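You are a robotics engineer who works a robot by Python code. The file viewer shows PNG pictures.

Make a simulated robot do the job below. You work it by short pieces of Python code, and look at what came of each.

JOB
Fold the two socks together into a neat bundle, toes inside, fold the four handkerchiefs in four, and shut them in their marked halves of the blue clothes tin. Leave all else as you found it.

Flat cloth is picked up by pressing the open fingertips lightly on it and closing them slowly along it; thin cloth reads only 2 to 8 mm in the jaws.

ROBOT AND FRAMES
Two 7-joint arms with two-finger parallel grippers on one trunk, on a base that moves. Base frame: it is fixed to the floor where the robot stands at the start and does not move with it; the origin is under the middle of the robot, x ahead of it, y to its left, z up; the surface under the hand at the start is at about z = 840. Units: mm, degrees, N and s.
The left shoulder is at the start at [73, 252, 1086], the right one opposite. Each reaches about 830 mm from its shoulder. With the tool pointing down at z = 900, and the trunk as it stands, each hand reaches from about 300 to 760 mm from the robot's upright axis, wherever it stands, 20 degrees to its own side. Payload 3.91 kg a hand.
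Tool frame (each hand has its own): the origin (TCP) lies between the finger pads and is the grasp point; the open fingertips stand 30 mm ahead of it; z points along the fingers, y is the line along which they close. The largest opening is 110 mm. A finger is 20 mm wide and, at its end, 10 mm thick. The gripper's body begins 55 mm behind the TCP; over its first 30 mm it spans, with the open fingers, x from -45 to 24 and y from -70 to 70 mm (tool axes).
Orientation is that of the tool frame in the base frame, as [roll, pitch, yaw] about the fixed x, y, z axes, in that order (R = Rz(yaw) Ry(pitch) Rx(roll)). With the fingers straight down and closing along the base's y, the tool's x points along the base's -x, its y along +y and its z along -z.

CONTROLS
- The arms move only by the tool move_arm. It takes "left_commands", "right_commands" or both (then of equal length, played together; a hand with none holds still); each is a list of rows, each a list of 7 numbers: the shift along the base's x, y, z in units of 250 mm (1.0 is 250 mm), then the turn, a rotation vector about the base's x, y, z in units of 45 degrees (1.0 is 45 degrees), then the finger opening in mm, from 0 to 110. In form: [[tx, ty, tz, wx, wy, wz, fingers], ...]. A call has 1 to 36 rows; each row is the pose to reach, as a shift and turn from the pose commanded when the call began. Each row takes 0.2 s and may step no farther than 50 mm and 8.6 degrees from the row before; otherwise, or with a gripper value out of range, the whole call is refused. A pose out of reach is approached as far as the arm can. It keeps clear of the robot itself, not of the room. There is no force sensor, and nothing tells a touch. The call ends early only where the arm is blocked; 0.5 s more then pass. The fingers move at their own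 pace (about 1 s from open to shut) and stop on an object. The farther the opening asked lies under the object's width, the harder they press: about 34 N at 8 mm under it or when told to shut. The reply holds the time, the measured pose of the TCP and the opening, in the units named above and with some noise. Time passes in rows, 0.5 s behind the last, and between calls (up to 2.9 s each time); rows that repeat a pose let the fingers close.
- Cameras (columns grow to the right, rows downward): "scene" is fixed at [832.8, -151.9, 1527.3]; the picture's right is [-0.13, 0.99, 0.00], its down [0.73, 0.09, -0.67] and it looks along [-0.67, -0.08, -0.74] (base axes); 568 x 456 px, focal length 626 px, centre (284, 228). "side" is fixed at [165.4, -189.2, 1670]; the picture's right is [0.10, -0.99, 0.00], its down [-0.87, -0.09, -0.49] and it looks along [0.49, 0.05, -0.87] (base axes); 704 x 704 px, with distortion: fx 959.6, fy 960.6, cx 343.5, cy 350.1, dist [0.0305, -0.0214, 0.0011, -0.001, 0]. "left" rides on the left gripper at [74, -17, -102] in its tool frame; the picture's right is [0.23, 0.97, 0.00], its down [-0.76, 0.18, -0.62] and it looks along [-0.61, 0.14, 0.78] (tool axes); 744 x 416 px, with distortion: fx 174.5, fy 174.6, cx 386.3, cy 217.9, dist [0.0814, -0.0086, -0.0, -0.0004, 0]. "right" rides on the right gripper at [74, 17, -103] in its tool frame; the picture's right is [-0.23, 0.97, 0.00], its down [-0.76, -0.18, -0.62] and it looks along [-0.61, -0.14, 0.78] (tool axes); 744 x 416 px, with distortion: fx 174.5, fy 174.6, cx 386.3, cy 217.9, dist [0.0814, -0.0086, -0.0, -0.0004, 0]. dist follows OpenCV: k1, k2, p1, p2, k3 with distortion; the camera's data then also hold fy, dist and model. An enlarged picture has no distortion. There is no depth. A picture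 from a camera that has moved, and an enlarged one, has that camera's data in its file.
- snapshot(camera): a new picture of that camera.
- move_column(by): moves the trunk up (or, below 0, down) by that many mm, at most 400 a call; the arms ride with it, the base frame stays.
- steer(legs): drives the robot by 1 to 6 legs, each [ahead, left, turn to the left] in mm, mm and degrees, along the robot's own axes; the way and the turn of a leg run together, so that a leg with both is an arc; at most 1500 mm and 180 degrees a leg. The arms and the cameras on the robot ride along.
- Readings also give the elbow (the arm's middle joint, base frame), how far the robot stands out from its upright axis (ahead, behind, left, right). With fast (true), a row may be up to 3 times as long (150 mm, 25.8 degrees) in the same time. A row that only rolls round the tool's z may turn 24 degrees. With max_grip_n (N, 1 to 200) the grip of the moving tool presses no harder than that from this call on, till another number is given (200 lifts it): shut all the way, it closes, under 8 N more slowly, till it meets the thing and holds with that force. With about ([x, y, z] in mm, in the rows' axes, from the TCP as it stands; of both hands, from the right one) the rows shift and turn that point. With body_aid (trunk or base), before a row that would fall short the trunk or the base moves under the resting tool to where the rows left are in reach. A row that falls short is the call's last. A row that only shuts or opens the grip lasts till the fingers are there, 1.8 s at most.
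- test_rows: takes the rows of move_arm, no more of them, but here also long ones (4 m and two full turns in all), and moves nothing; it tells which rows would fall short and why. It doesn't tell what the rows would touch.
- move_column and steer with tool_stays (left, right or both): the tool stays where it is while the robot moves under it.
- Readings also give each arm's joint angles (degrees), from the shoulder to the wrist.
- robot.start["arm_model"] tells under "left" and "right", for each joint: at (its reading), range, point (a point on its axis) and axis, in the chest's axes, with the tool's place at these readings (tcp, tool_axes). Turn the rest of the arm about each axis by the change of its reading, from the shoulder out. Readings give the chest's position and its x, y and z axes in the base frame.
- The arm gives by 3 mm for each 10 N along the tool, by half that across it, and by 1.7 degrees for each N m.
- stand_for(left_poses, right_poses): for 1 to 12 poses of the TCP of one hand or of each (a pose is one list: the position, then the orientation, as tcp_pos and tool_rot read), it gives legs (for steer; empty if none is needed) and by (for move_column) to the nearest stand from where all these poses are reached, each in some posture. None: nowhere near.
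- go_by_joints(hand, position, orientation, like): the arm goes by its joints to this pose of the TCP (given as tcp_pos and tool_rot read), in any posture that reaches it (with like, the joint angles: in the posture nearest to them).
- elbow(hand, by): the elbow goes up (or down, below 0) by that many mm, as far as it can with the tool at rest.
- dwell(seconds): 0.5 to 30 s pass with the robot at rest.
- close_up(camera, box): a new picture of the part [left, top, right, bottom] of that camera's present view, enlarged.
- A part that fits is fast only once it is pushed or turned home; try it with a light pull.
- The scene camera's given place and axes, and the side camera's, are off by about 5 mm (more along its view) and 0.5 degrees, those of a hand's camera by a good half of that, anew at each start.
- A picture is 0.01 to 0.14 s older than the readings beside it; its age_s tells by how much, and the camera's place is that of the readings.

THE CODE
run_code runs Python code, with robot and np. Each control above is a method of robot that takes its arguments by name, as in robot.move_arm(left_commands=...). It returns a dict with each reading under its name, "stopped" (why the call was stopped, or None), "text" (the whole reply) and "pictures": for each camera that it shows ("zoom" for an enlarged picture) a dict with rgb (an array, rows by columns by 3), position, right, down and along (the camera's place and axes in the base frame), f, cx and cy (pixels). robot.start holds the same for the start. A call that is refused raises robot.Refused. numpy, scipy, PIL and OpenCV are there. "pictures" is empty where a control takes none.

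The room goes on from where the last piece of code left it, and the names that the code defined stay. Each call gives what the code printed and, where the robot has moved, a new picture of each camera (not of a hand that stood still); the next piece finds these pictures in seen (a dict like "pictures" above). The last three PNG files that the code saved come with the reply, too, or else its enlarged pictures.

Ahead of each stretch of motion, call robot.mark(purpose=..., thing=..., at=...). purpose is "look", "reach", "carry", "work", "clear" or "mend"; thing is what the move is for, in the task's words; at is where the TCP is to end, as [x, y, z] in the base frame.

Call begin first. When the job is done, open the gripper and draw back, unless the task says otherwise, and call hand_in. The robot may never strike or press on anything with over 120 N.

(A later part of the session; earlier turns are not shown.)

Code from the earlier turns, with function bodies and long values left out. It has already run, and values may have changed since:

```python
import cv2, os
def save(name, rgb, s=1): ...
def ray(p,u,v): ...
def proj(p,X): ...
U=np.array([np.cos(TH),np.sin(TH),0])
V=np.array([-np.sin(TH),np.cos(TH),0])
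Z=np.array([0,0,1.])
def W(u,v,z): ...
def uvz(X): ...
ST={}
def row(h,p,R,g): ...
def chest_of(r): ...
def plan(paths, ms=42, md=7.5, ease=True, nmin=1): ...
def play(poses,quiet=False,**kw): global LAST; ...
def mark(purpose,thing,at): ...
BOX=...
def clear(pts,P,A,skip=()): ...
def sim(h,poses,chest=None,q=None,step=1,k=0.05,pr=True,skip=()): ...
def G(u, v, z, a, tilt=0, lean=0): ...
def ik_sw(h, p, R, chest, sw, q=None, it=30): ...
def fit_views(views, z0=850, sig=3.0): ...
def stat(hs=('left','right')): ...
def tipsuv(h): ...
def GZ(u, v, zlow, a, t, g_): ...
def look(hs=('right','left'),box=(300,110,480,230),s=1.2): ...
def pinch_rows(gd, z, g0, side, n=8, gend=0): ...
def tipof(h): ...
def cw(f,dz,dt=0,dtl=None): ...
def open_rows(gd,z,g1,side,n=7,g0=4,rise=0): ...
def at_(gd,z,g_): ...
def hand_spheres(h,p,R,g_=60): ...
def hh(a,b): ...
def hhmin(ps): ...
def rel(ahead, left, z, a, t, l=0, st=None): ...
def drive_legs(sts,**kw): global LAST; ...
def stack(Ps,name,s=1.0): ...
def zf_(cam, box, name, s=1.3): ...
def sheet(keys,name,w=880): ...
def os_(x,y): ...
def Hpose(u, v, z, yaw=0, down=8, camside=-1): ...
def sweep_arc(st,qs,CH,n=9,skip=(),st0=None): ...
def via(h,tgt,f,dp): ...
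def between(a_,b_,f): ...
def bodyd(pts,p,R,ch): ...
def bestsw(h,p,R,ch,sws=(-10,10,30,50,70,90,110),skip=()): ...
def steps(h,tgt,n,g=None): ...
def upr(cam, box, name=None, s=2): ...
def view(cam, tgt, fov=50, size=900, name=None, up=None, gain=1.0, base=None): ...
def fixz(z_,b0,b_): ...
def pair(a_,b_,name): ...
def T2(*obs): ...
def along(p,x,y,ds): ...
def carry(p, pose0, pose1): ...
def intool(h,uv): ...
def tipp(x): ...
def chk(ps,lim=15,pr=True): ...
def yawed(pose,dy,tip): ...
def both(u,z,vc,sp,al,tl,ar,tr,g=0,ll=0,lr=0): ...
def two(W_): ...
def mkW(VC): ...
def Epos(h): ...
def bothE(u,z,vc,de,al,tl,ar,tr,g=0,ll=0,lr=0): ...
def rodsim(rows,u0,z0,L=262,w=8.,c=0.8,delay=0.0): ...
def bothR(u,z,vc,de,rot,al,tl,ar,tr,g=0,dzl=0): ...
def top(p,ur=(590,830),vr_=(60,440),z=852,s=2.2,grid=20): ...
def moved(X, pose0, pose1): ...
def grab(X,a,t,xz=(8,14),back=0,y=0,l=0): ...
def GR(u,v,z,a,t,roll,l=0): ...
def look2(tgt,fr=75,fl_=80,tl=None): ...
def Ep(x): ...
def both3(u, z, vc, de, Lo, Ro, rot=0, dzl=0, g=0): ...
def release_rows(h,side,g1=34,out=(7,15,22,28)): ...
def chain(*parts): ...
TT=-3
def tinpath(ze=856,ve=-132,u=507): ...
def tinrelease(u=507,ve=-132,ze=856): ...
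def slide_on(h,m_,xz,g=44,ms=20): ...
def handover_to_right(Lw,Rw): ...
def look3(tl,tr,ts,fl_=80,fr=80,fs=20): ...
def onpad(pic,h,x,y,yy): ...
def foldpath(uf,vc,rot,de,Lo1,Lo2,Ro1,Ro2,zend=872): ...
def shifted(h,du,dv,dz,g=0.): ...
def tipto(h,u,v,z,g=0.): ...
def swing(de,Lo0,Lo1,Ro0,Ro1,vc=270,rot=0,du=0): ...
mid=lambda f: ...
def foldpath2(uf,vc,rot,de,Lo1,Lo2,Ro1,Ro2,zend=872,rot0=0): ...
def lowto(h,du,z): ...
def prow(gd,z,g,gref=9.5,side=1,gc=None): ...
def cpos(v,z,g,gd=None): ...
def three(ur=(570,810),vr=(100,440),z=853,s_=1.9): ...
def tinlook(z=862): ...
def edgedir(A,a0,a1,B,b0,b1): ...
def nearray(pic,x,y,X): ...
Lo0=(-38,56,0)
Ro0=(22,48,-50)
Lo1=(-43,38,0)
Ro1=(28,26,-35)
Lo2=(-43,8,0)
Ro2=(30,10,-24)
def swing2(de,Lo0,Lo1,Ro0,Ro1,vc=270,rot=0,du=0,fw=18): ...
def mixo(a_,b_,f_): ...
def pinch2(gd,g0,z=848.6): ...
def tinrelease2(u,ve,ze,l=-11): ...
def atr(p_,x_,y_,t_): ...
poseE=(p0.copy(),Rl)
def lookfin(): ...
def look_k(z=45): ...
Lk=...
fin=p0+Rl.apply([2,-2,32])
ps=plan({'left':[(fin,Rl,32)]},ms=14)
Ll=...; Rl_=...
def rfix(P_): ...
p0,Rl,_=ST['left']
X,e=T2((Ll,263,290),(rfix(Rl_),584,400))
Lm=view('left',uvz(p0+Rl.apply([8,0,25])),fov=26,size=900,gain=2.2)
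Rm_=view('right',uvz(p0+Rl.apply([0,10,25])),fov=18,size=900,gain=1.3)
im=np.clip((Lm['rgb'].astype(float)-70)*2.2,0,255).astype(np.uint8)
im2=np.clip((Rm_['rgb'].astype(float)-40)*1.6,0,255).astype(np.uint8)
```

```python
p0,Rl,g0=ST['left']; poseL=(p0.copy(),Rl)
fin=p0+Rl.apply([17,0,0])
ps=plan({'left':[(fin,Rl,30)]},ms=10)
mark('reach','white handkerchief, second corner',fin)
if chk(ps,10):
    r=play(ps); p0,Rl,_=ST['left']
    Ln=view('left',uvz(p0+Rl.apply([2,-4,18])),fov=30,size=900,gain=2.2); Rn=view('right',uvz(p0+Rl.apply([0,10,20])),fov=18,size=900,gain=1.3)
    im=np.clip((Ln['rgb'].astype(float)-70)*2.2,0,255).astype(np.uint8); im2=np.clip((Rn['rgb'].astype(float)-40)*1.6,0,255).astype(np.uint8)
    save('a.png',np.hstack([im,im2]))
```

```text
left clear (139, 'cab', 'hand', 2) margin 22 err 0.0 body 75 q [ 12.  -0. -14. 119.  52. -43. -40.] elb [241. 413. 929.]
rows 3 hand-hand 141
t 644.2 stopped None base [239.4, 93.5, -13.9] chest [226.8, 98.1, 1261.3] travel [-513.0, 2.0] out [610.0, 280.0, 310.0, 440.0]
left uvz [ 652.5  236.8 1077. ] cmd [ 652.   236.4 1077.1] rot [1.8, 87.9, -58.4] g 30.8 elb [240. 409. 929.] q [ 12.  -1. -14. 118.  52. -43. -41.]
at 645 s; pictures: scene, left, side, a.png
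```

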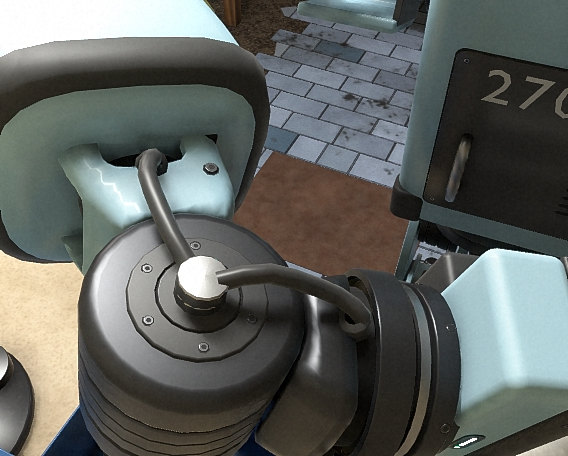

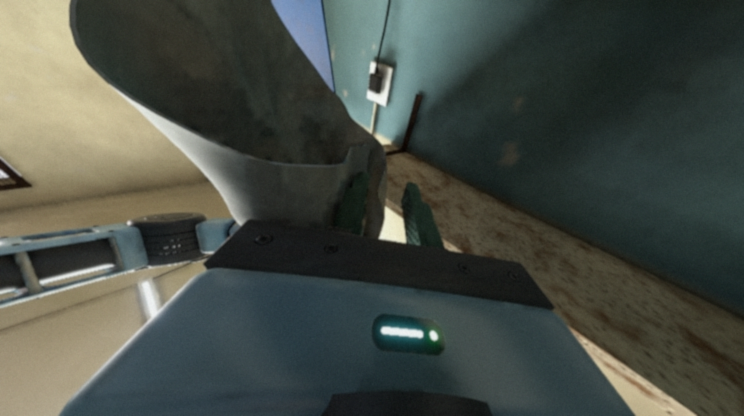

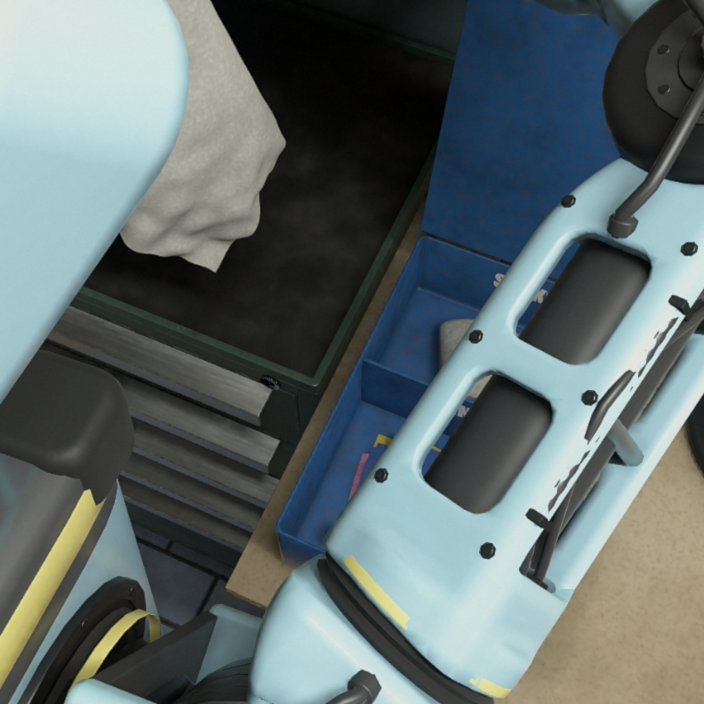

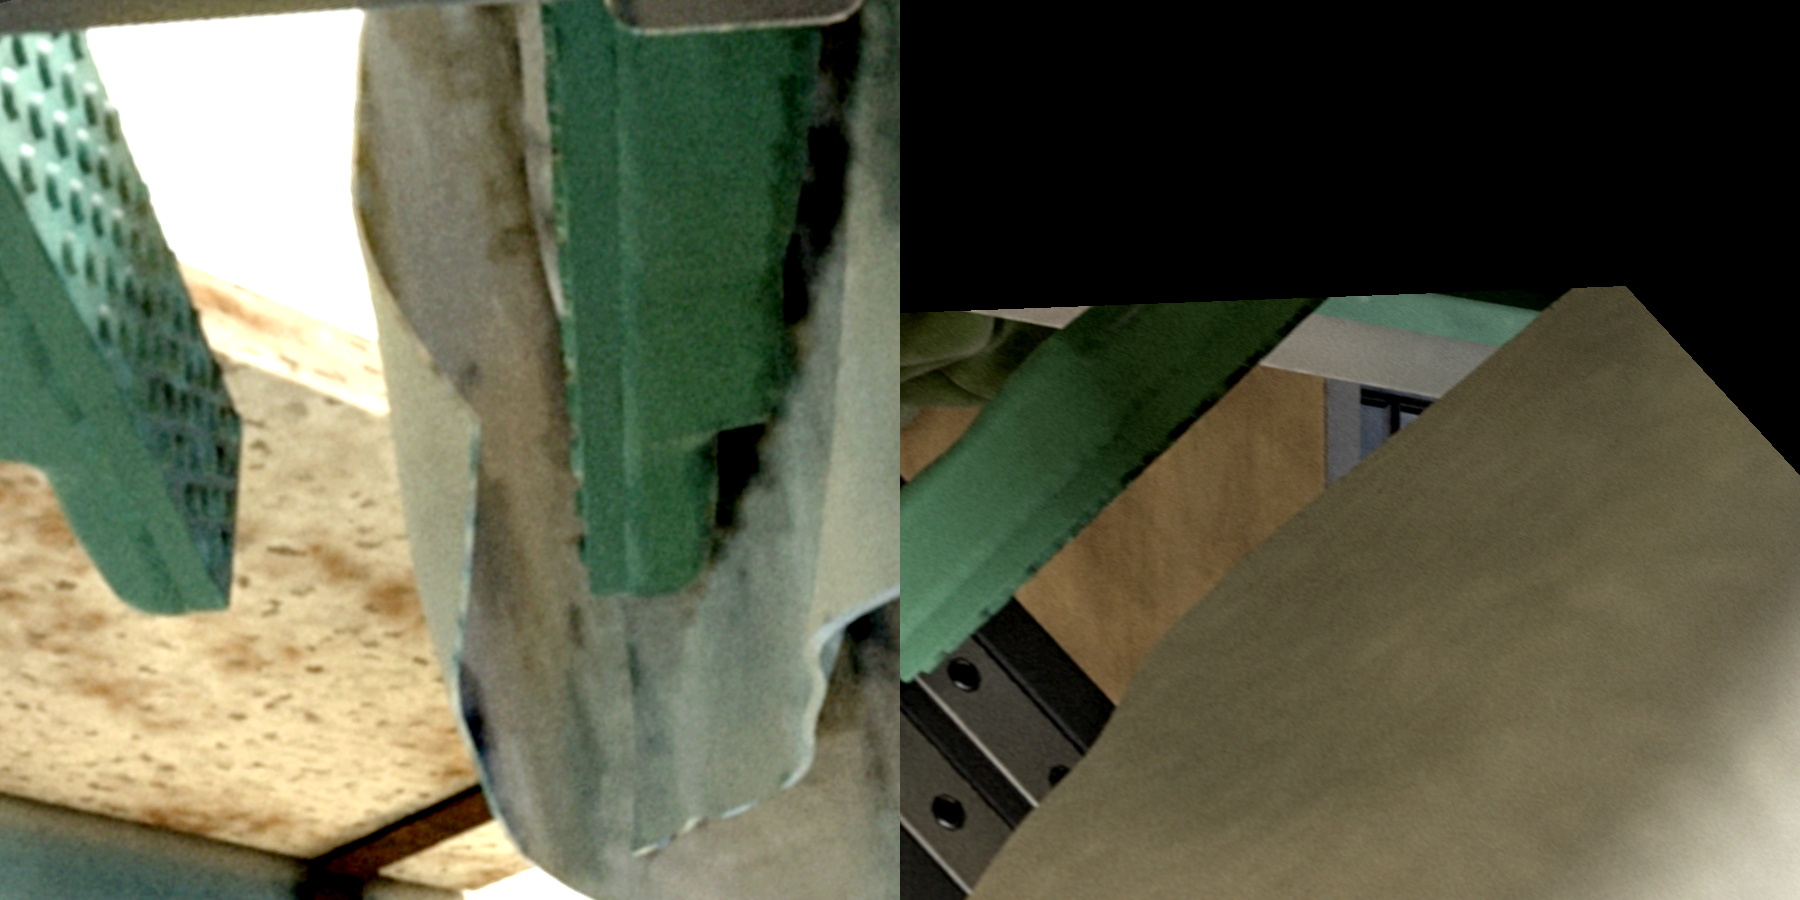

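```python
p0,Rl,_=ST['left']
def tr_(pic,x,y):
    o,d=ray(pic,x,y); return Rl.inv().apply(o-p0),Rl.inv().apply(d)
o1,d1=tr_(Lm,513,515); o2,d2=tr_(Ln,478,420)
print(o1,o2)
for zz in (0,10,20,30,40): print((o1+d1*(zz-o1[2])/d1[2]).round(1),(o2+d2*(zz-o2[2])/d2[2]).round(1))
o1,d1=tr_(Lm,357,215); o2,d2=tr_(Ln,352,190)
for zz in (0,10,20,30,40): print((o1+d1*(zz-o1[2])/d1[2]).round(1),(o2+d2*(zz-o2[2])/d2[2]).round(1))
```

```text
[  57.4  -16.8 -104.6] [  74.2  -16.6 -104.9]
[ 8.5 -7.   0. ] [10.2 -8.   0. ]
[ 3.8 -6.1 10. ] [ 4.1 -7.1 10. ]
[-0.9 -5.2 20. ] [-2.  -6.3 20. ]
[-5.6 -4.2 30. ] [-8.1 -5.5 30. ]
[-10.3  -3.3  40. ] [-14.2  -4.7  40. ]
[-13.7   2.7   0. ] [-12.2   2.    0. ]
[-20.6   4.6  10. ] [-20.4   3.7  10. ]
[-27.4   6.5  20. ] [-28.6   5.5  20. ]
[-34.2   8.4  30. ] [-36.9   7.3  30. ]
[-41.   10.2  40. ] [-45.1   9.   40. ]
at 645 s; pictures: none, as the robot has not moved
```

```python
p0,Rl,_=ST['left']
fin=p0+Rl.apply([0,-1,0])
mark('reach','white handkerchief, second corner',fin)
r=play({'left':[(fin,Rl,20.),(fin,Rl,10.),(fin,Rl,0.)]},max_grip_n=25)
r=robot.dwell(seconds=0.5); LAST=r; print(r['left_grip_width'])
Lo_=view('left',uvz(p0+Rl.apply([2,-4,18])),fov=50,size=900,gain=2.2); Ro_=view('right',uvz(p0+Rl.apply([0,0,20])),fov=40,size=900,gain=1.3)
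pair(Lo_,Ro_,'a.png')
```

```text
t 645.8 stopped None base [239.4, 93.5, -13.9] chest [226.7, 98.1, 1261.3] travel [-513.0, 2.0] out [610.0, 280.0, 310.0, 440.0]
left uvz [ 652.1  235.7 1077.2] cmd [ 651.3  235.7 1077.1] rot [1.9, 87.9, -58.3] g 1.9 elb [240. 409. 929.] q [ 12.  -1. -14. 118.  52. -43. -41.]
1.9
at 646 s; pictures: scene, left, side, a.png
```

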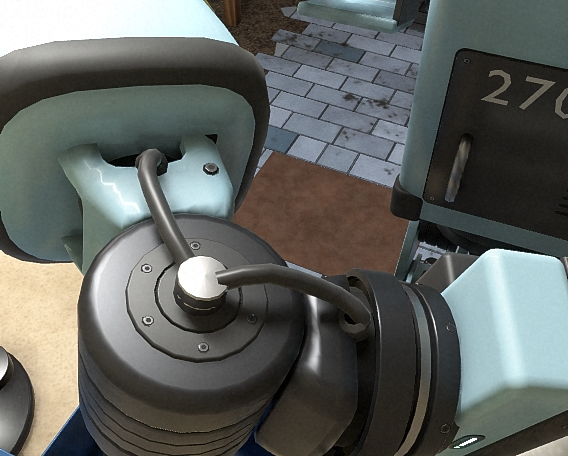

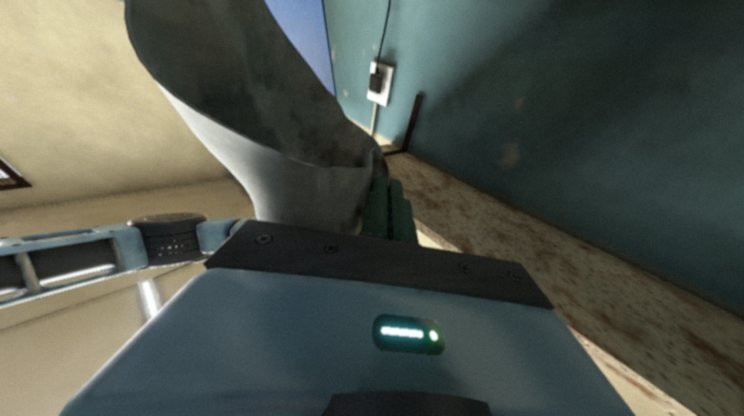

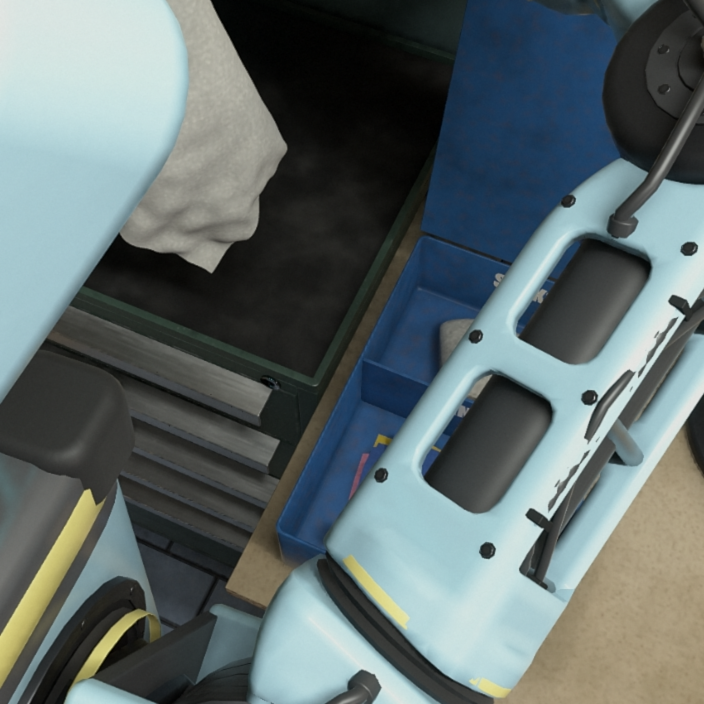

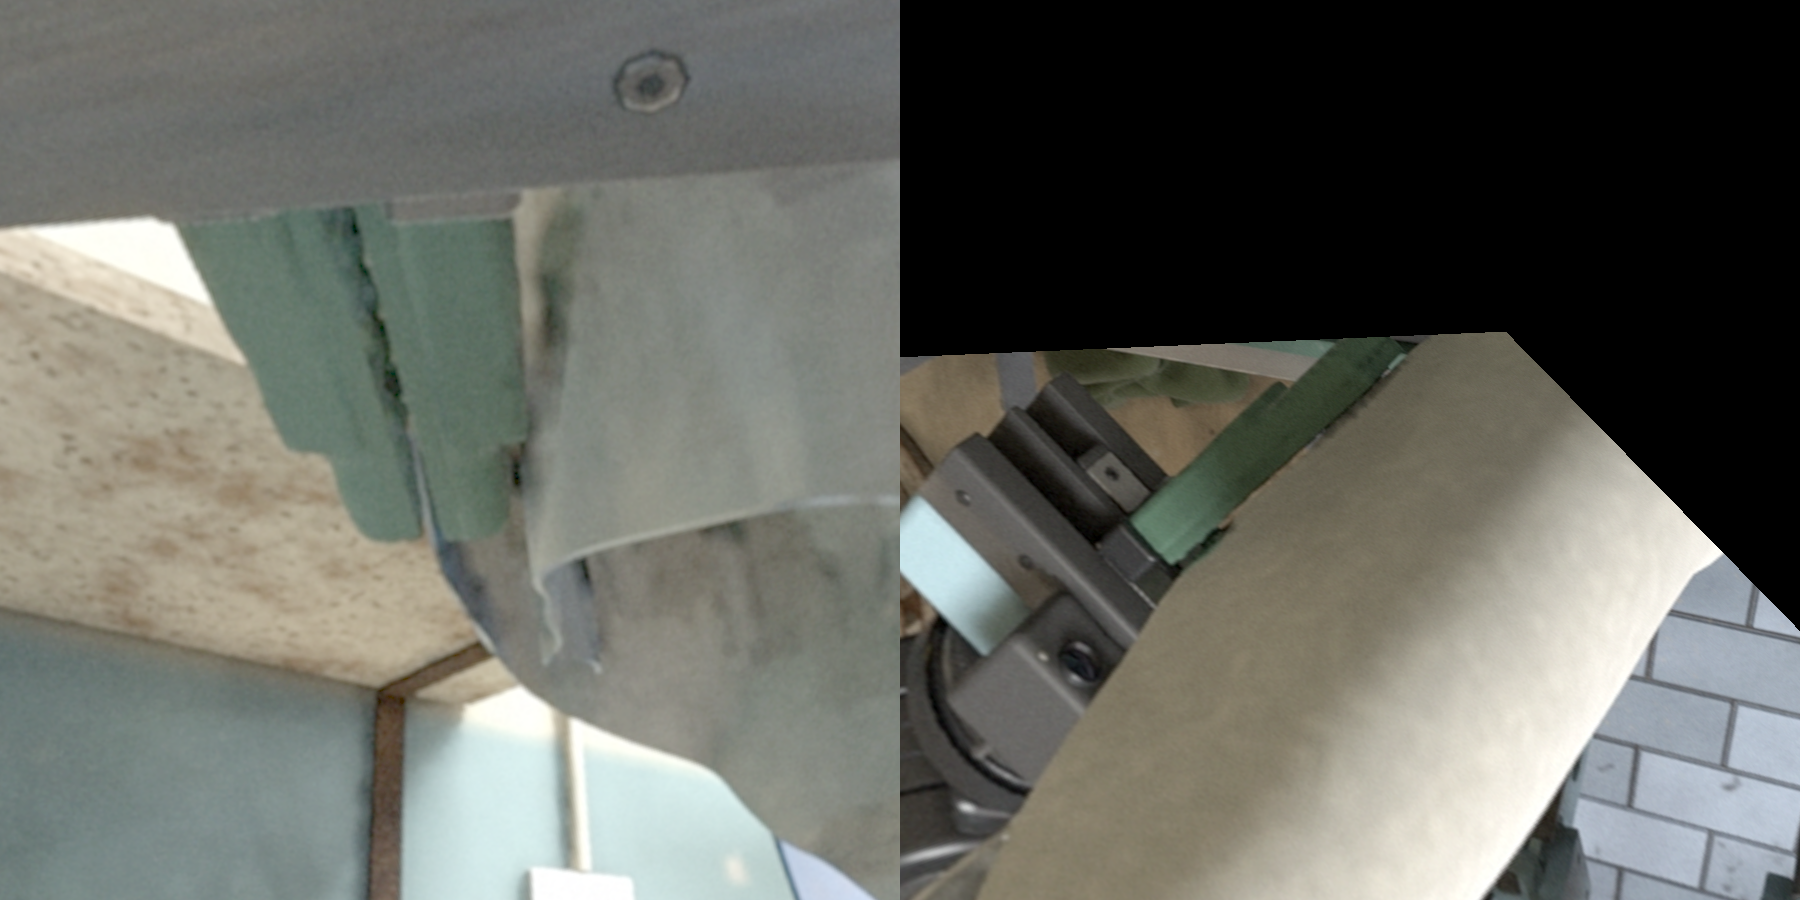

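```python
pr,Rr,_=ST['right']
print('right axes uvz',[ (uvz(pr+Rr.apply(e))-uvz(pr)).round(2) if False else (np.array([Rr.apply(e)@U,Rr.apply(e)@V,Rr.apply(e)@Z])).round(2) for e in np.eye(3)])
print('Ep dist',np.linalg.norm(Ep(ST['left'])-Ep(ST['right'])), uvz(Ep(ST['left'])),uvz(Ep(ST['right'])))
A_=view('right',uvz(pr+Rr.apply([0,0,30])+np.array([0,0,-50])),fov=100,size=900,gain=1.3)
B_=view('right',uvz(pr+Rr.apply([0,0,20])),fov=40,size=900,gain=1.3)
pair(A_,B_,'a.png')
save('b.png',cv2.resize(robot.snapshot(camera='right')['pictures']['right']['rgb'],None,fx=2,fy=2))
```

```text
right axes uvz [array([ 0.9,  0.4, -0.2]), array([-0.1, -0.3, -1. ]), array([-0.4,  0.9, -0.2])]
Ep dist 206.81992202526862 [ 661.4  226.5 1087.5] [ 658.9  208.4 1293.6]
at 646 s; pictures: a.png, b.png
```

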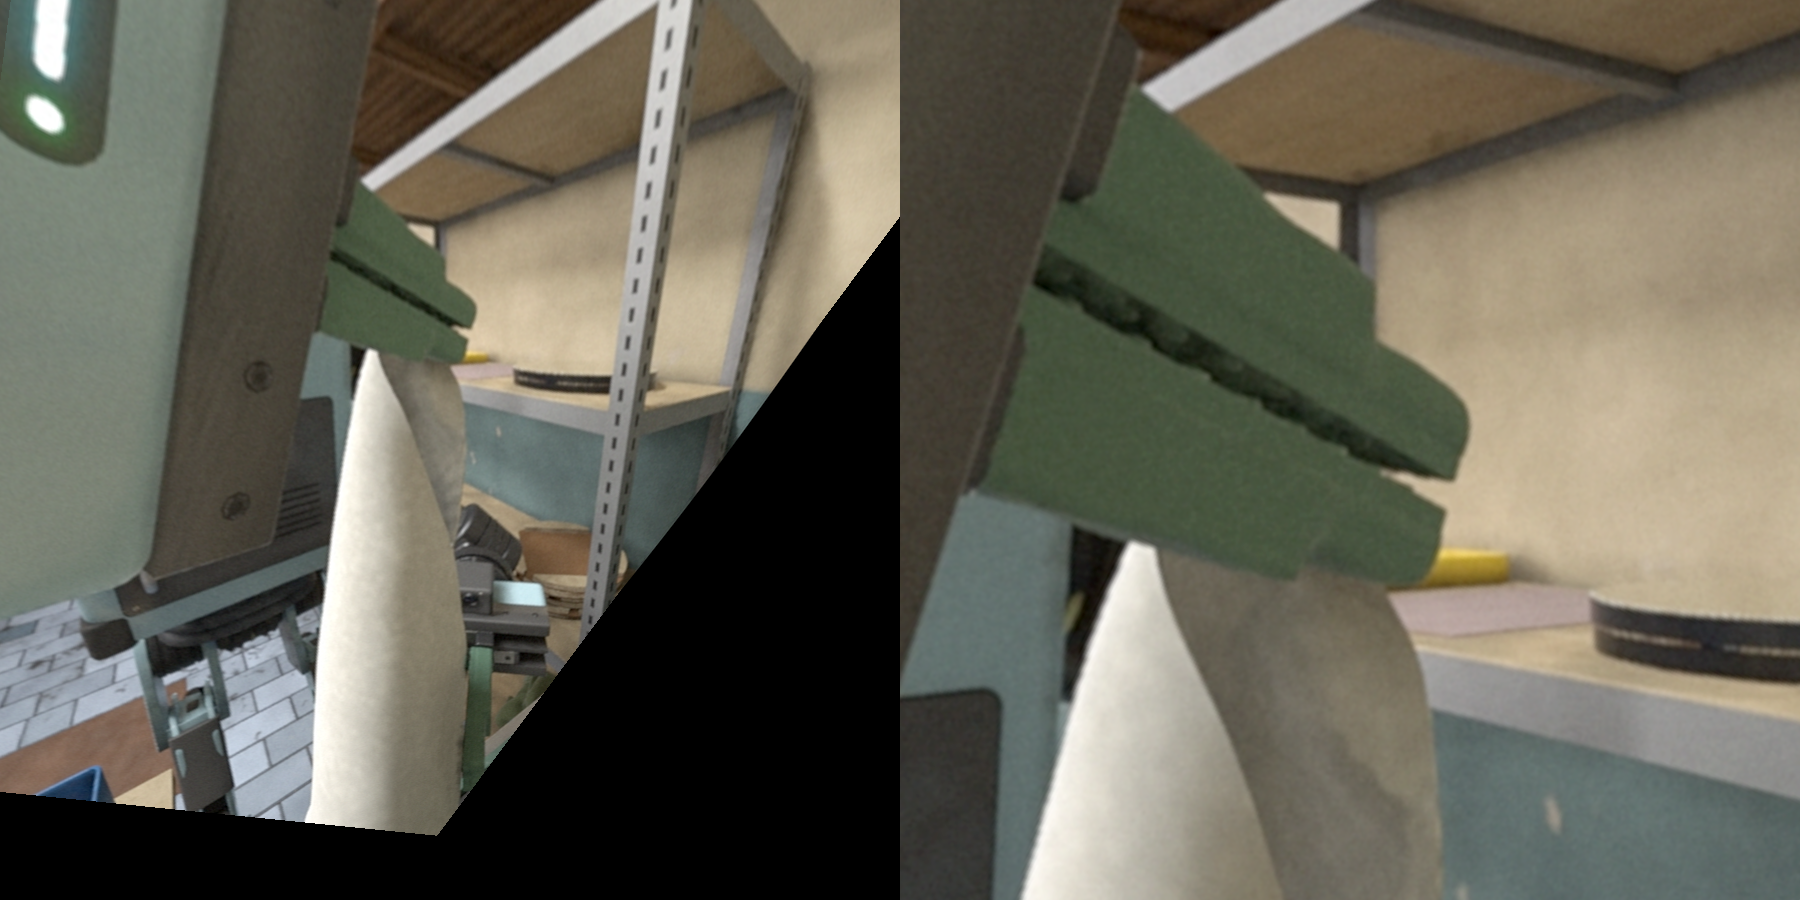

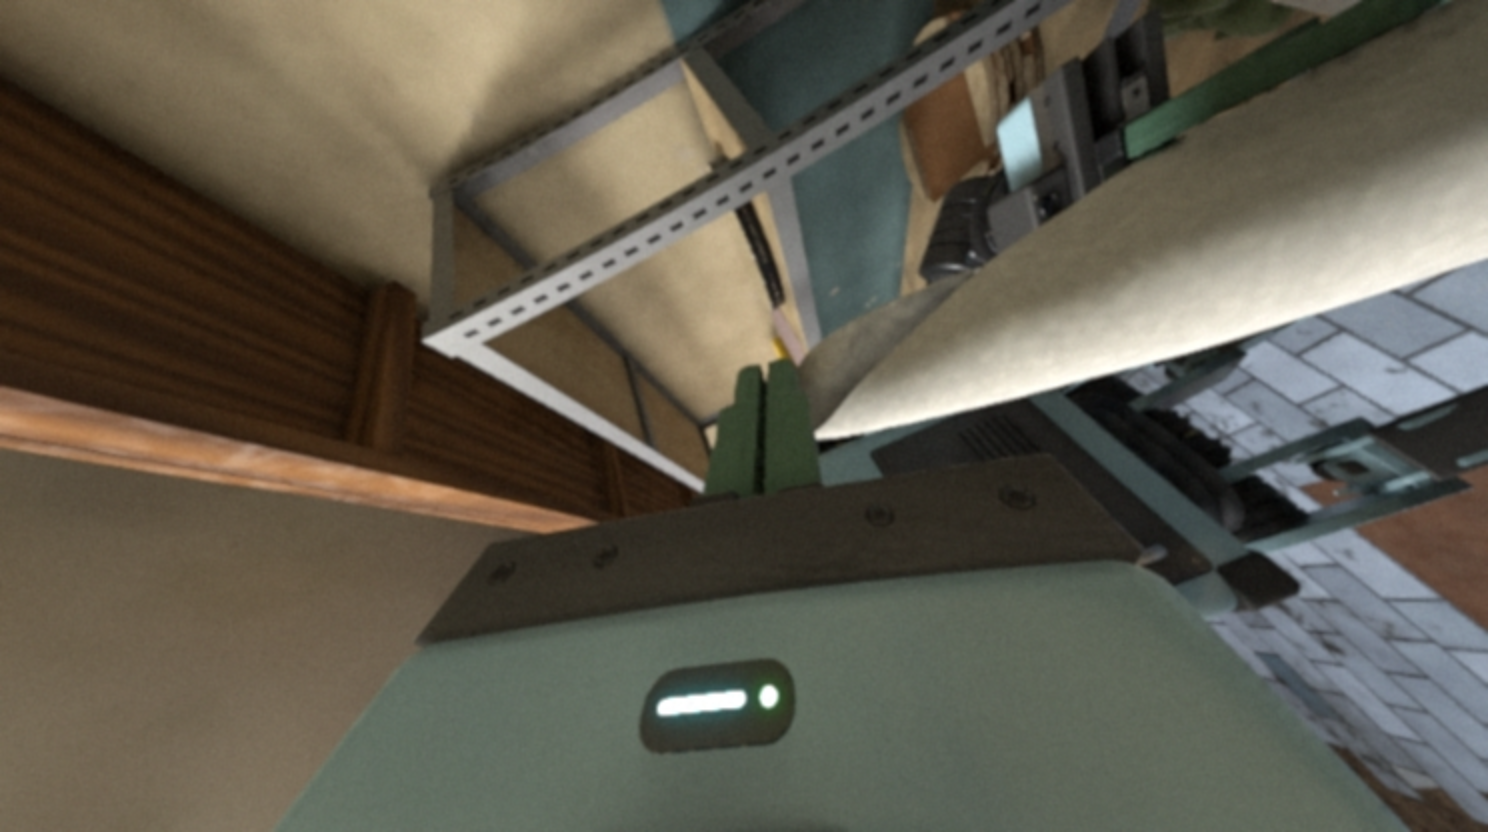

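```python
ch=chest_of(LAST)
B=both3(650,1150,270,220,Lo0,Ro0); SW=swing2(220,Lo0,Lo1,Ro0,Ro1,rot=3,du=6,fw=8); FP=foldpath2(726,264,1.5,219,Lo1,Lo2,Ro1,Ro2,rot0=3)
keys=[B,SW[0],SW[2],SW[-1],FP[1],FP[-1]]
for hi,h in enumerate(('left','right')):
    for sw in ((0,20,40) if h=='left' else (20,50,80,110)):
        q=np.array(LAST[h+'_joint angles'],float); out=[]
        for k_ in keys:
            q,e,mg,pts=ik_sw(h,k_[hi][0],k_[hi][1],ch,sw,q,it=40); out.append((q[4:].round(0).astype(int).tolist(),round(e),clear(pts,k_[hi][0],k_[hi][1].as_matrix())[0]))
        print(h,sw,out)
```

```text
left 0 [([43, -111, -15], 0, 103), ([36, -96, -27], 0, 44), ([34, -100, -30], 0, 117), ([29, -97, -41], 0, 128), ([20, -114, -34], 0, 144), ([5, -106, -38], 0, 69)]
left 20 [([54, -97, -3], 0, 57), ([49, -86, -15], 0, 44), ([44, -89, -16], 0, 78), ([36, -87, -25], 0, 116), ([35, -106, -17], 0, 101), ([24, -103, -25], 0, 69)]
left 40 [([61, -81, 7], 0, -18), ([59, -73, -6], 0, -9), ([52, -75, -4], 0, 31), ([40, -75, -10], 0, 53), ([47, -94, -4], 0, 43), ([41, -96, -14], 0, 68)]
right 20 [([160, 20, -10], 0, 161), ([122, 17, 22], 0, 48), ([149, 24, 2], 0, 94), ([165, 32, 2], 0, 71), ([102, 17, 58], 0, 95), ([43, 28, 119], 0, 46)]
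right 50 [([-150, 108, 183], 0, 101), ([-147, 88, 170], 0, 48), ([-150, 92, 180], 0, 65), ([-156, 94, 197], 0, 18), ([-140, 99, 190], 0, 55), ([-136, 89, 178], 0, 46)]
right 80 [([-135, 91, 205], 0, 59), ([-132, 72, 188], 0, 48), ([-138, 76, 201], 0, 70), ([-145, 80, 221], 0, 71), ([-124, 80, 206], 0, 72), ([-115, 74, 189], 0, 42)]
right 110 [([54, -70, 43], 0, 132), ([59, -53, 25], 0, 48), ([49, -57, 41], 1, 78), ([40, -63, 64], 0, 71), ([68, -57, 39], 0, 70), ([87, -55, 13], 0, 43)]
at 646 s; pictures: none, as the robot has not moved
```

```python
def atEp(uv,a,t,roll):
    R=GR(0,0,0,a,t,roll)[1]; return (W(*uv)-R.apply([-10,0,14]),R,0.)
de=212
B=both3(650,1150,270,de,Lo0,Ro0)
print(uvz(Ep(B[0])),uvz(Ep(B[1])))
PR=[atEp((655,205,1286),112,48,-115),atEp((652,200,1276),102,28,-168),atEp((650,196,1262),85,22,-235),atEp((648,190,1244),62,24,-300),atEp((645,177,1205),38,35,-365),B[1]]
PL=[atEp((658,246,1094),-42,90,0),atEp((654,268,1096),-42,86,0),atEp((650,290,1098),-42,82,0),atEp((648,315,1103),-41,77,0),atEp((644,352,1130),-40,67,0),B[0]]
ps=plan({'left':PL,'right':PR},ms=22,md=7.5)
print(len(ps['left']),[round(float(np.linalg.norm(Ep(a)-Ep(b)))) for a,b in zip(ps['left'],ps['right'])])
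q=sim('right',ps['right'],step=3); ql=sim('left',ps['left'],step=0)
print([hh(a[:2],b[:2]) for a,b in zip(ps['left'],ps['right'])])
```

```text
[ 644.   376.  1167.2] [ 640.1  164.  1165.5]
38 [206, 203, 201, 200, 198, 197, 195, 194, 194, 193, 193, 192, 192, 192, 191, 190, 190, 189, 189, 189, 188, 188, 188, 188, 188, 188, 187, 185, 185, 185, 187, 189, 191, 193, 197, 202, 209, 212]
[ 673.  200. 1296.] e 0.0 mg 29 body 251 (46, 'lid7', 'fa') q [ 122.   22. -118.   71.   13.   70.    4.] elb [ 525. -163. 1380.]
[ 669.  201. 1297.] e 0.0 mg 28 body 231 (94, 'lid7', 'hand') q [ 128.   20. -119.   72.    2.   70.   -4.] elb [ 513. -151. 1412.]
[ 665.  201. 1298.] e 0.0 mg 27 body 213 (113, 'lid7', 'hand') q [ 134.   18. -120.   74.   -8.   67.  -14.] elb [ 499. -143. 1439.]
[ 659.  202. 1295.] e 0.0 mg 28 body 200 (136, 'lid7', 'hand') q [ 136.   16. -119.   75.  -17.   69.  -27.] elb [ 493. -132. 1451.]
[ 654.  202. 1293.] e 0.0 mg 29 body 189 (164, 'lid7', 'hand') q [ 139.   15. -118.   79.  -27.   67.  -39.] elb [ 483. -128. 1465.]
[ 649.  200. 1286.] e 0.0 mg 32 body 193 (170, 'lid7', 'hand') q [ 138.   16. -115.   82.  -34.   67.  -56.] elb [ 484. -132. 1463.]
[ 644.  198. 1280.] e 0.0 mg 32 body 199 (172, 'lid7', 'hand') q [ 138.   17. -113.   86.  -41.   66.  -72.] elb [ 484. -140. 1460.]
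[ 640.  193. 1270.] e 0.0 mg 33 body 202 (175, 'lid7', 'hand') q [ 137.   19. -111.   91.  -49.   63.  -87.] elb [ 485. -150. 1457.]
[ 637.  187. 1259.] e 0.0 mg 34 body 195 (167, 'lid7', 'hand') q [ 136.   22. -110.   97.  -57.   61. -102.] elb [ 484. -163. 1453.]
[ 635.  179. 1242.] e 0.0 mg 33 body 186 (156, 'lid7', 'hand') q [ 137.   24. -111.  104.  -68.   56. -114.] elb [ 482. -174. 1452.]
[ 633.  171. 1221.] e 0.0 mg 31 body 175 (149, 'lid7', 'hand') q [ 138.   25. -114.  113.  -82.   51. -122.] elb [ 477. -183. 1453.]
[ 632.  162. 1198.] e 0.0 mg 24 body 163 (151, 'lid7', 'hand') q [ 140.   24. -119.  120. -100.   49. -125.] elb [ 474. -180. 1459.]
[ 630.  153. 1174.] e 0.0 mg 17 body 150 (161, 'lid6', 'hand') q [ 140.   21. -124.  127. -121.   52. -123.] elb [ 476. -163. 1464.]
[ 629.  151. 1170.] e 0.0 mg 16 body 149 (163, 'lid6', 'hand') q [ 140.   21. -125.  128. -125.   53. -123.] elb [ 477. -161. 1463.]
right worst (46, 'lid7', 'fa', 0) margin 16 err 0.0 body 149
left worst (63, 'rb3', 'fa', 37) margin 13 err 0.0 body 76
[153, 152, 153, 154, 155, 158, 160, 162, 164, 166, 168, 166, 165, 165, 165, 162, 160, 158, 157, 156, 155, 155, 155, 151, 148, 145, 137, 130, 124, 120, 118, 118, 118, 121, 126, 135, 146, 152]
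at 646 s; pictures: none, as the robot has not moved
```

```python
print('scene cam',uvz(np.array([832.8,-151.9,1527.3])),'side cam',uvz(np.array([165.4,-189.2,1670])))
def dense(h,wps,start,ms=30,md=7):
    old=ST[h]; ST[h]=list(start); o=plan({h:wps},ms=ms,md=md)[h]; ST[h]=old; return o
SW=swing2(220,Lo0,Lo1,Ro0,Ro1,rot=3,du=6,fw=8); FP=foldpath2(726,264,1.5,219,Lo1,Lo2,Ro1,Ro2,rot0=3)
seq=[k[1] for k in SW]+[k[1] for k in FP]+[(*GR(725,158,915,22,7,-16),30),(*G(712,232,912,6,5),40),(*G(700,264,850,2,4),40),(*G(700,260,960,1,3),0),(*G(595,185,1003,0,TT),0),(*G(505,40,996,0,TT),0),(*G(505,-124,892,0,TT),0)]
d_=dense('right',seq,B[1]); q2=sim('right',d_,q=q,step=4)
print(TT, BOX.keys())
t_=robot.test_rows(left_commands=[row('left',*x) for x in ps['left'][:19]],right_commands=[row('right',*x) for x in ps['right'][:19]]); print(t_['text'][:600])
sv=view('left',uvz(np.array([832.8,-151.9,1527.3])),fov=60,size=700,gain=1.3); save('a.png',sv['rgb'])
```

```text
scene cam [ 838.6  115.8 1527.3] side cam [ 216.2 -128.1 1670. ]
[ 645.  151. 1167.] e 0.0 mg 18 body 160 (148, 'lid6', 'hand') q [ 139.   21. -126.  126. -125.   51. -125.] elb [ 481. -162. 1458.]
[ 760.  147. 1142.] e 0.0 mg 16 body 225 (48, 'wshelf', 'hand') q [ 131.   18. -131.  102. -117.   37. -143.] elb [ 509. -147. 1421.]
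[ 684.  147. 1057.] e 0.0 mg 17 body 222 (84, 'lid4', 'hand') q [ 123.   20. -130.  114. -128.   44. -130.] elb [ 527. -155. 1379.]
[597. 148. 978.] e 0.0 mg 18 body 200 (100, 'fan', 'ua') q [ 112.   19. -129.  123. -137.   53. -118.] elb [ 546. -145. 1324.]
[552. 148. 951.] e 0.0 mg 19 body 180 (94, 'fan', 'ua') q [ 109.   17. -128.  124. -131.   55. -115.] elb [ 551. -134. 1304.]
[661. 147. 964.] e 0.0 mg 19 body 252 (72, 'lid2', 'hand') q [ 112.   15. -128.  101.  -99.   45. -146.] elb [ 549. -127. 1322.]
[724. 149. 916.] e 0.0 mg 11 body 249 (47, 'lid4', 'fa') q [ 101.    9. -125.   75.  -83.   51. -161.] elb [ 558.  -91. 1261.]
[716. 193. 943.] e 0.0 mg 23 body 231 (57, 'wshelf', 'fa') q [ 103.    2. -124.   69.  -77.   57. -135.] elb [ 555.  -47. 1273.]
[702. 253. 900.] e 0.0 mg 13 body 214 (82, 'wshelf', 'fa') q [  95.  -10. -125.   54.  -74.   59. -118.] elb [ 539.   20. 1228.]
[698. 261. 974.] e 0.0 mg 15 body 212 (62, 'wshelf', 'fa') q [ 103.   -8. -120.   59.  -71.   66. -115.] elb [ 543.   11. 1274.]
[ 620.  203. 1023.] e 0.0 mg 28 body 222 (126, 'wshelf', 'fa') q [ 114.    6. -119.   89.  -70.   64. -101.] elb [ 548.  -68. 1339.]
[ 551.  112. 1029.] e 0.0 mg 24 body 177 (132, 'fan', 'ua') q [ 121.   20. -123.  115.  -75.   59.  -92.] elb [ 531. -155. 1371.]
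[ 507.   12. 1008.] e 0.0 mg 12 body 128 (119, 'fan', 'fa') q [ 124.   37. -133.  132.  -87.   57.  -90.] elb [ 496. -246. 1366.]
[507. -88. 945.] e 0.0 mg 9 body 166 (96, 'tin', 'hand') q [ 116.   57. -138.  132. -102.   60. -102.] elb [ 440. -337. 1300.]
[ 507. -124.  922.] e 0.0 mg 10 body 191 (73, 'tin', 'hand') q [ 111.   64. -137.  129. -106.   61. -109.] elb [ 410. -363. 1276.]
right worst (44, 'wshelf', 'hand', 5) margin 6 err 0.0 body 128
-3 dict_keys(['wshelf', 'tin', 'table', 'cab', 'fan', 'wall', 'lid0', 'lid1', 'lid2', 'lid3', 'lid4', 'lid5', 'lid6', 'lid7', 'rpost', 'rb2', 'rb3', 'rb4'])
every row is in reach
at 646 s; pictures: scene, side, a.png
```

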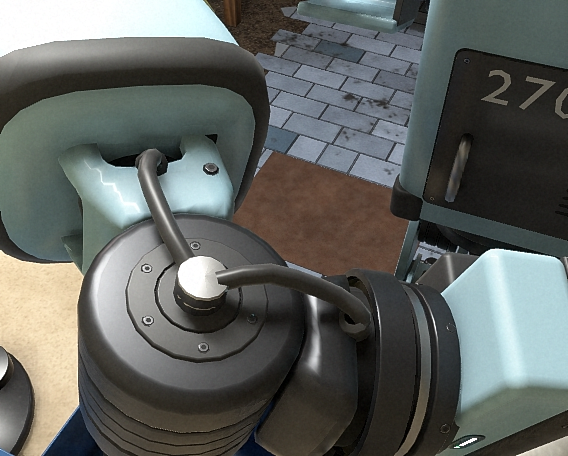

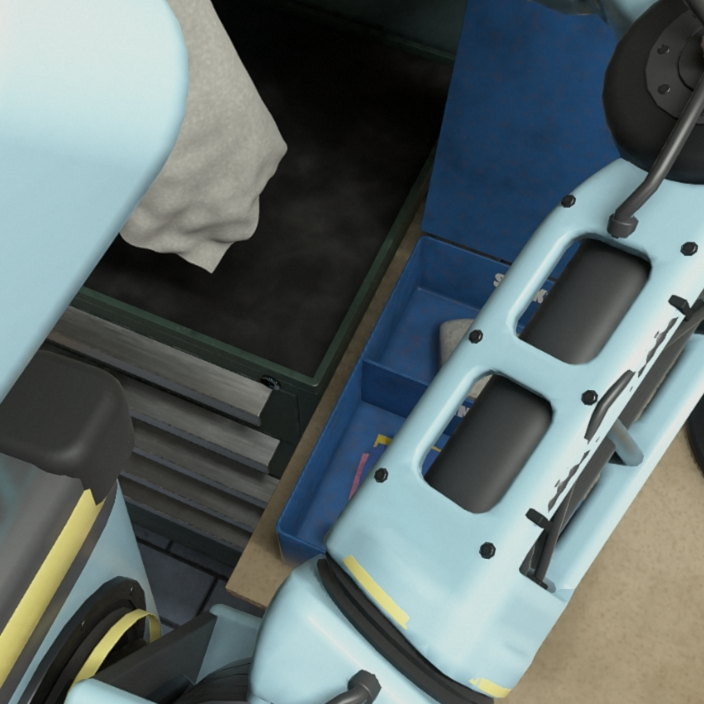

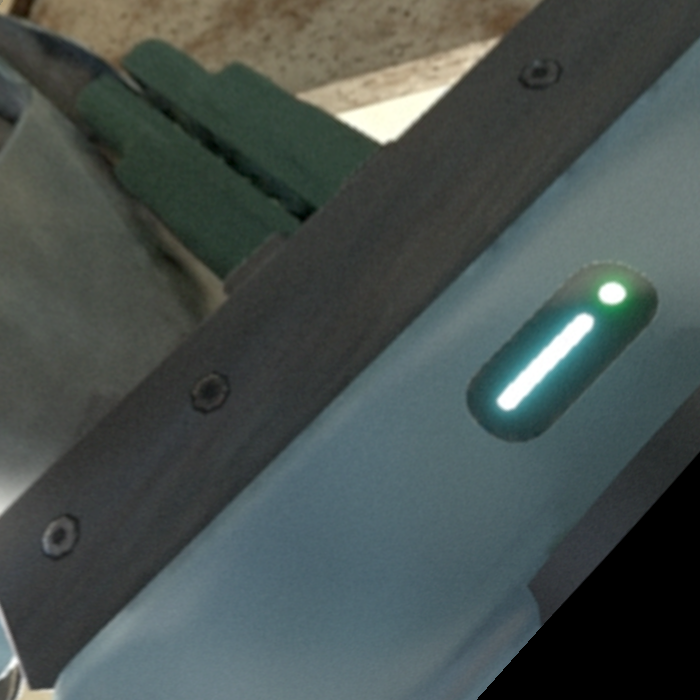

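```python
PS=ps
h1={h:PS[h][:22] for h in PS}
mark('work','white handkerchief, spread between both hands',PS['left'][-1][0])
if chk(h1,15): r=play(h1)
stat()
pr=uvz(Ep(ST['right'])); pl=uvz(Ep(ST['left']))
A_=view('left',(pl+pr)/2+[0,-30,-60],fov=100,size=900,gain=1.4); B_=view('right',(pl+pr)/2+[0,0,-20],fov=80,size=900,gain=1.3); pair(A_,B_,'a.png')
```

```text
left clear (140, 'cab', 'hand', 0) margin 17 err 0.0 body 76 q [ 15.   7.  -6. 127.  50. -61. -28.] elb [255. 460. 935.]
right clear (46, 'lid7', 'fa', 0) margin 26 err 0.0 body 189 q [ 137.   19. -111.   91.  -49.   63.  -87.] elb [ 485. -150. 1457.]
rows 22 hand-hand 152
t 651.3 stopped None base [239.4, 93.5, -13.9] chest [226.3, 98.4, 1261.6] travel [-513.0, 2.0] out [480.0, 280.0, 350.0, 410.0]
left uvz [ 638.8  308.6 1091.6] cmd [ 637.8  308.2 1092.1] rot [179.4, 80.7, 119.6] g 1.9 elb [255. 461. 935.] q [ 15.   7.  -6. 126.  50. -60. -28.]
right uvz [ 639.2  193.3 1270. ] cmd [ 639.8  193.  1270. ] rot [159.1, -4.8, 136.1] g 1.5 elb [ 483. -149. 1460.] q [ 138.   19. -112.   92.  -48.   63.  -87.]
left tip [ 660.9  288.9 1086.8] tip-cmd [ 1.   0.3 -0.3] (142, 'rpost', 'fa') sw 8 g 1.9
right tip [ 641.7  204.  1242.1] tip-cmd [-0.6  0.2 -0. ] (176, 'lid7', 'hand') sw 122 g 1.5
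at 652 s; pictures: scene, right, left, side, a.png
```

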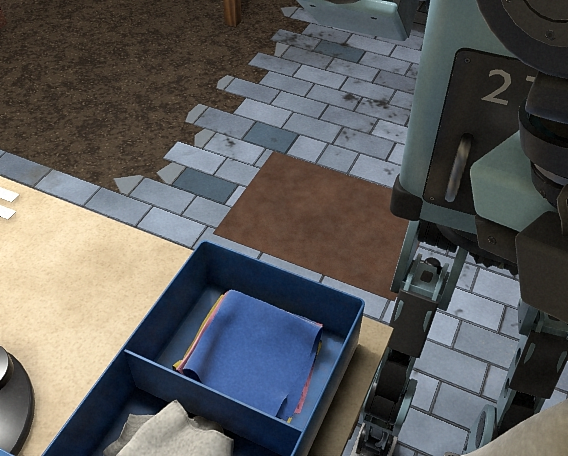

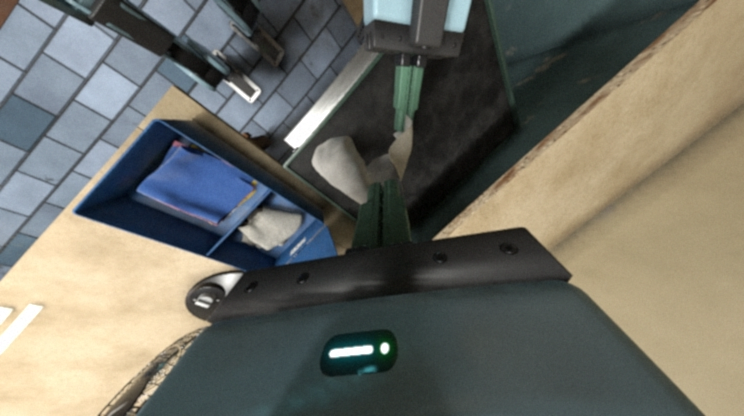

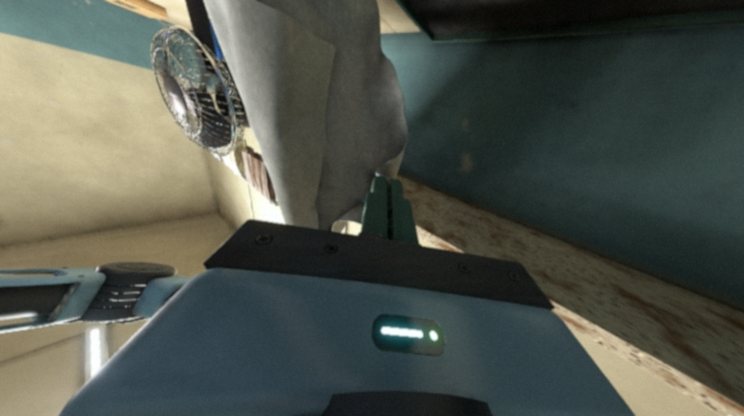

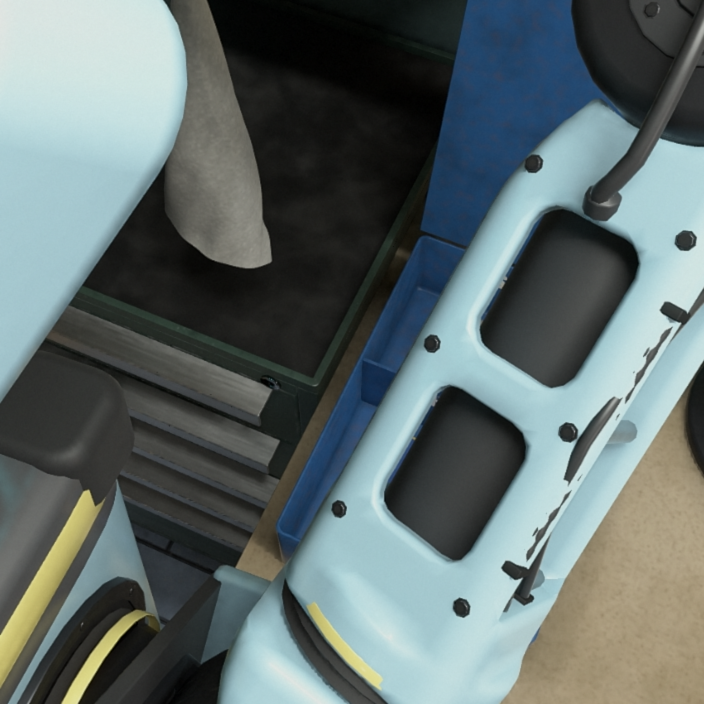

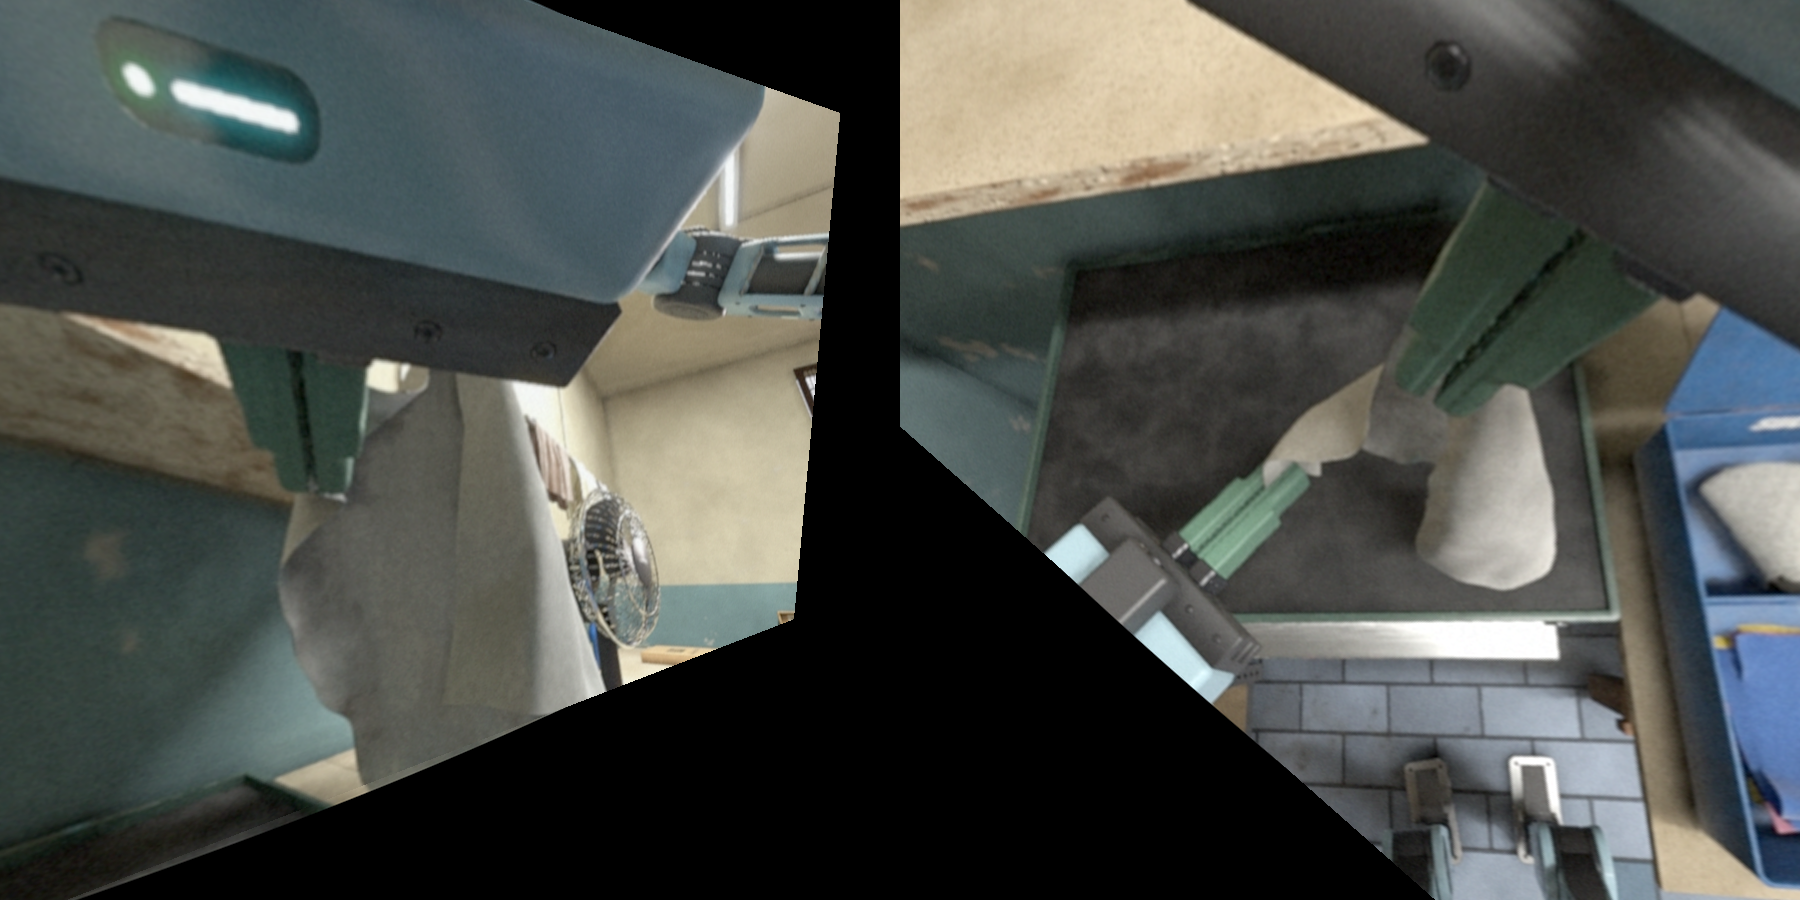

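```python
h2={h:PS[h][22:] for h in PS}
if chk(h2,15): r=play(h2)
stat()
L1,R1,S1_=look3((650,230,1080),(650,310,1090),(650,270,1050),fl_=100,fr=100,fs=30)
```

```text
left clear (63, 'rb3', 'fa', 15) margin 13 err 0.0 body 129 q [ 38.  20.  -3. 129.  53. -98.  -3.] elb [ 363.  545. 1007.]
right clear (147, 'lid7', 'hand', 9) margin 16 err 0.0 body 149 q [ 140.   20. -126.  128. -125.   53. -123.] elb [ 475. -159. 1466.]
rows 16 hand-hand 118
t 656.3 stopped None base [239.4, 93.5, -13.9] chest [226.6, 98.0, 1261.5] travel [-513.0, 2.0] out [480.0, 280.0, 430.0, 420.0]
left uvz [ 630.8  386.3 1166.8] cmd [ 630.4  386.6 1166.8] rot [179.4, 55.9, 123.5] g 1.9 elb [ 364.  544. 1007.] q [ 38.  20.  -3. 130.  52. -98.  -3.]
right uvz [ 628.3  151.2 1170.3] cmd [ 629.3  151.4 1170.1] rot [-139.9, 28.5, -115.4] g 1.5 elb [ 478. -163. 1462.] q [ 140.   21. -125.  128. -124.   53. -124.]
left tip [ 650.5  371.2 1150. ] tip-cmd [ 0.5 -0.1 -0. ] (64, 'rb3', 'fa') sw 19 g 1.9
right tip [ 648.8  159.6 1150.1] tip-cmd [-1.2 -0.1  0.1] (163, 'lid6', 'hand') sw 132 g 1.5
at 658 s; pictures: scene, right, left, side, p.png, s.png
```

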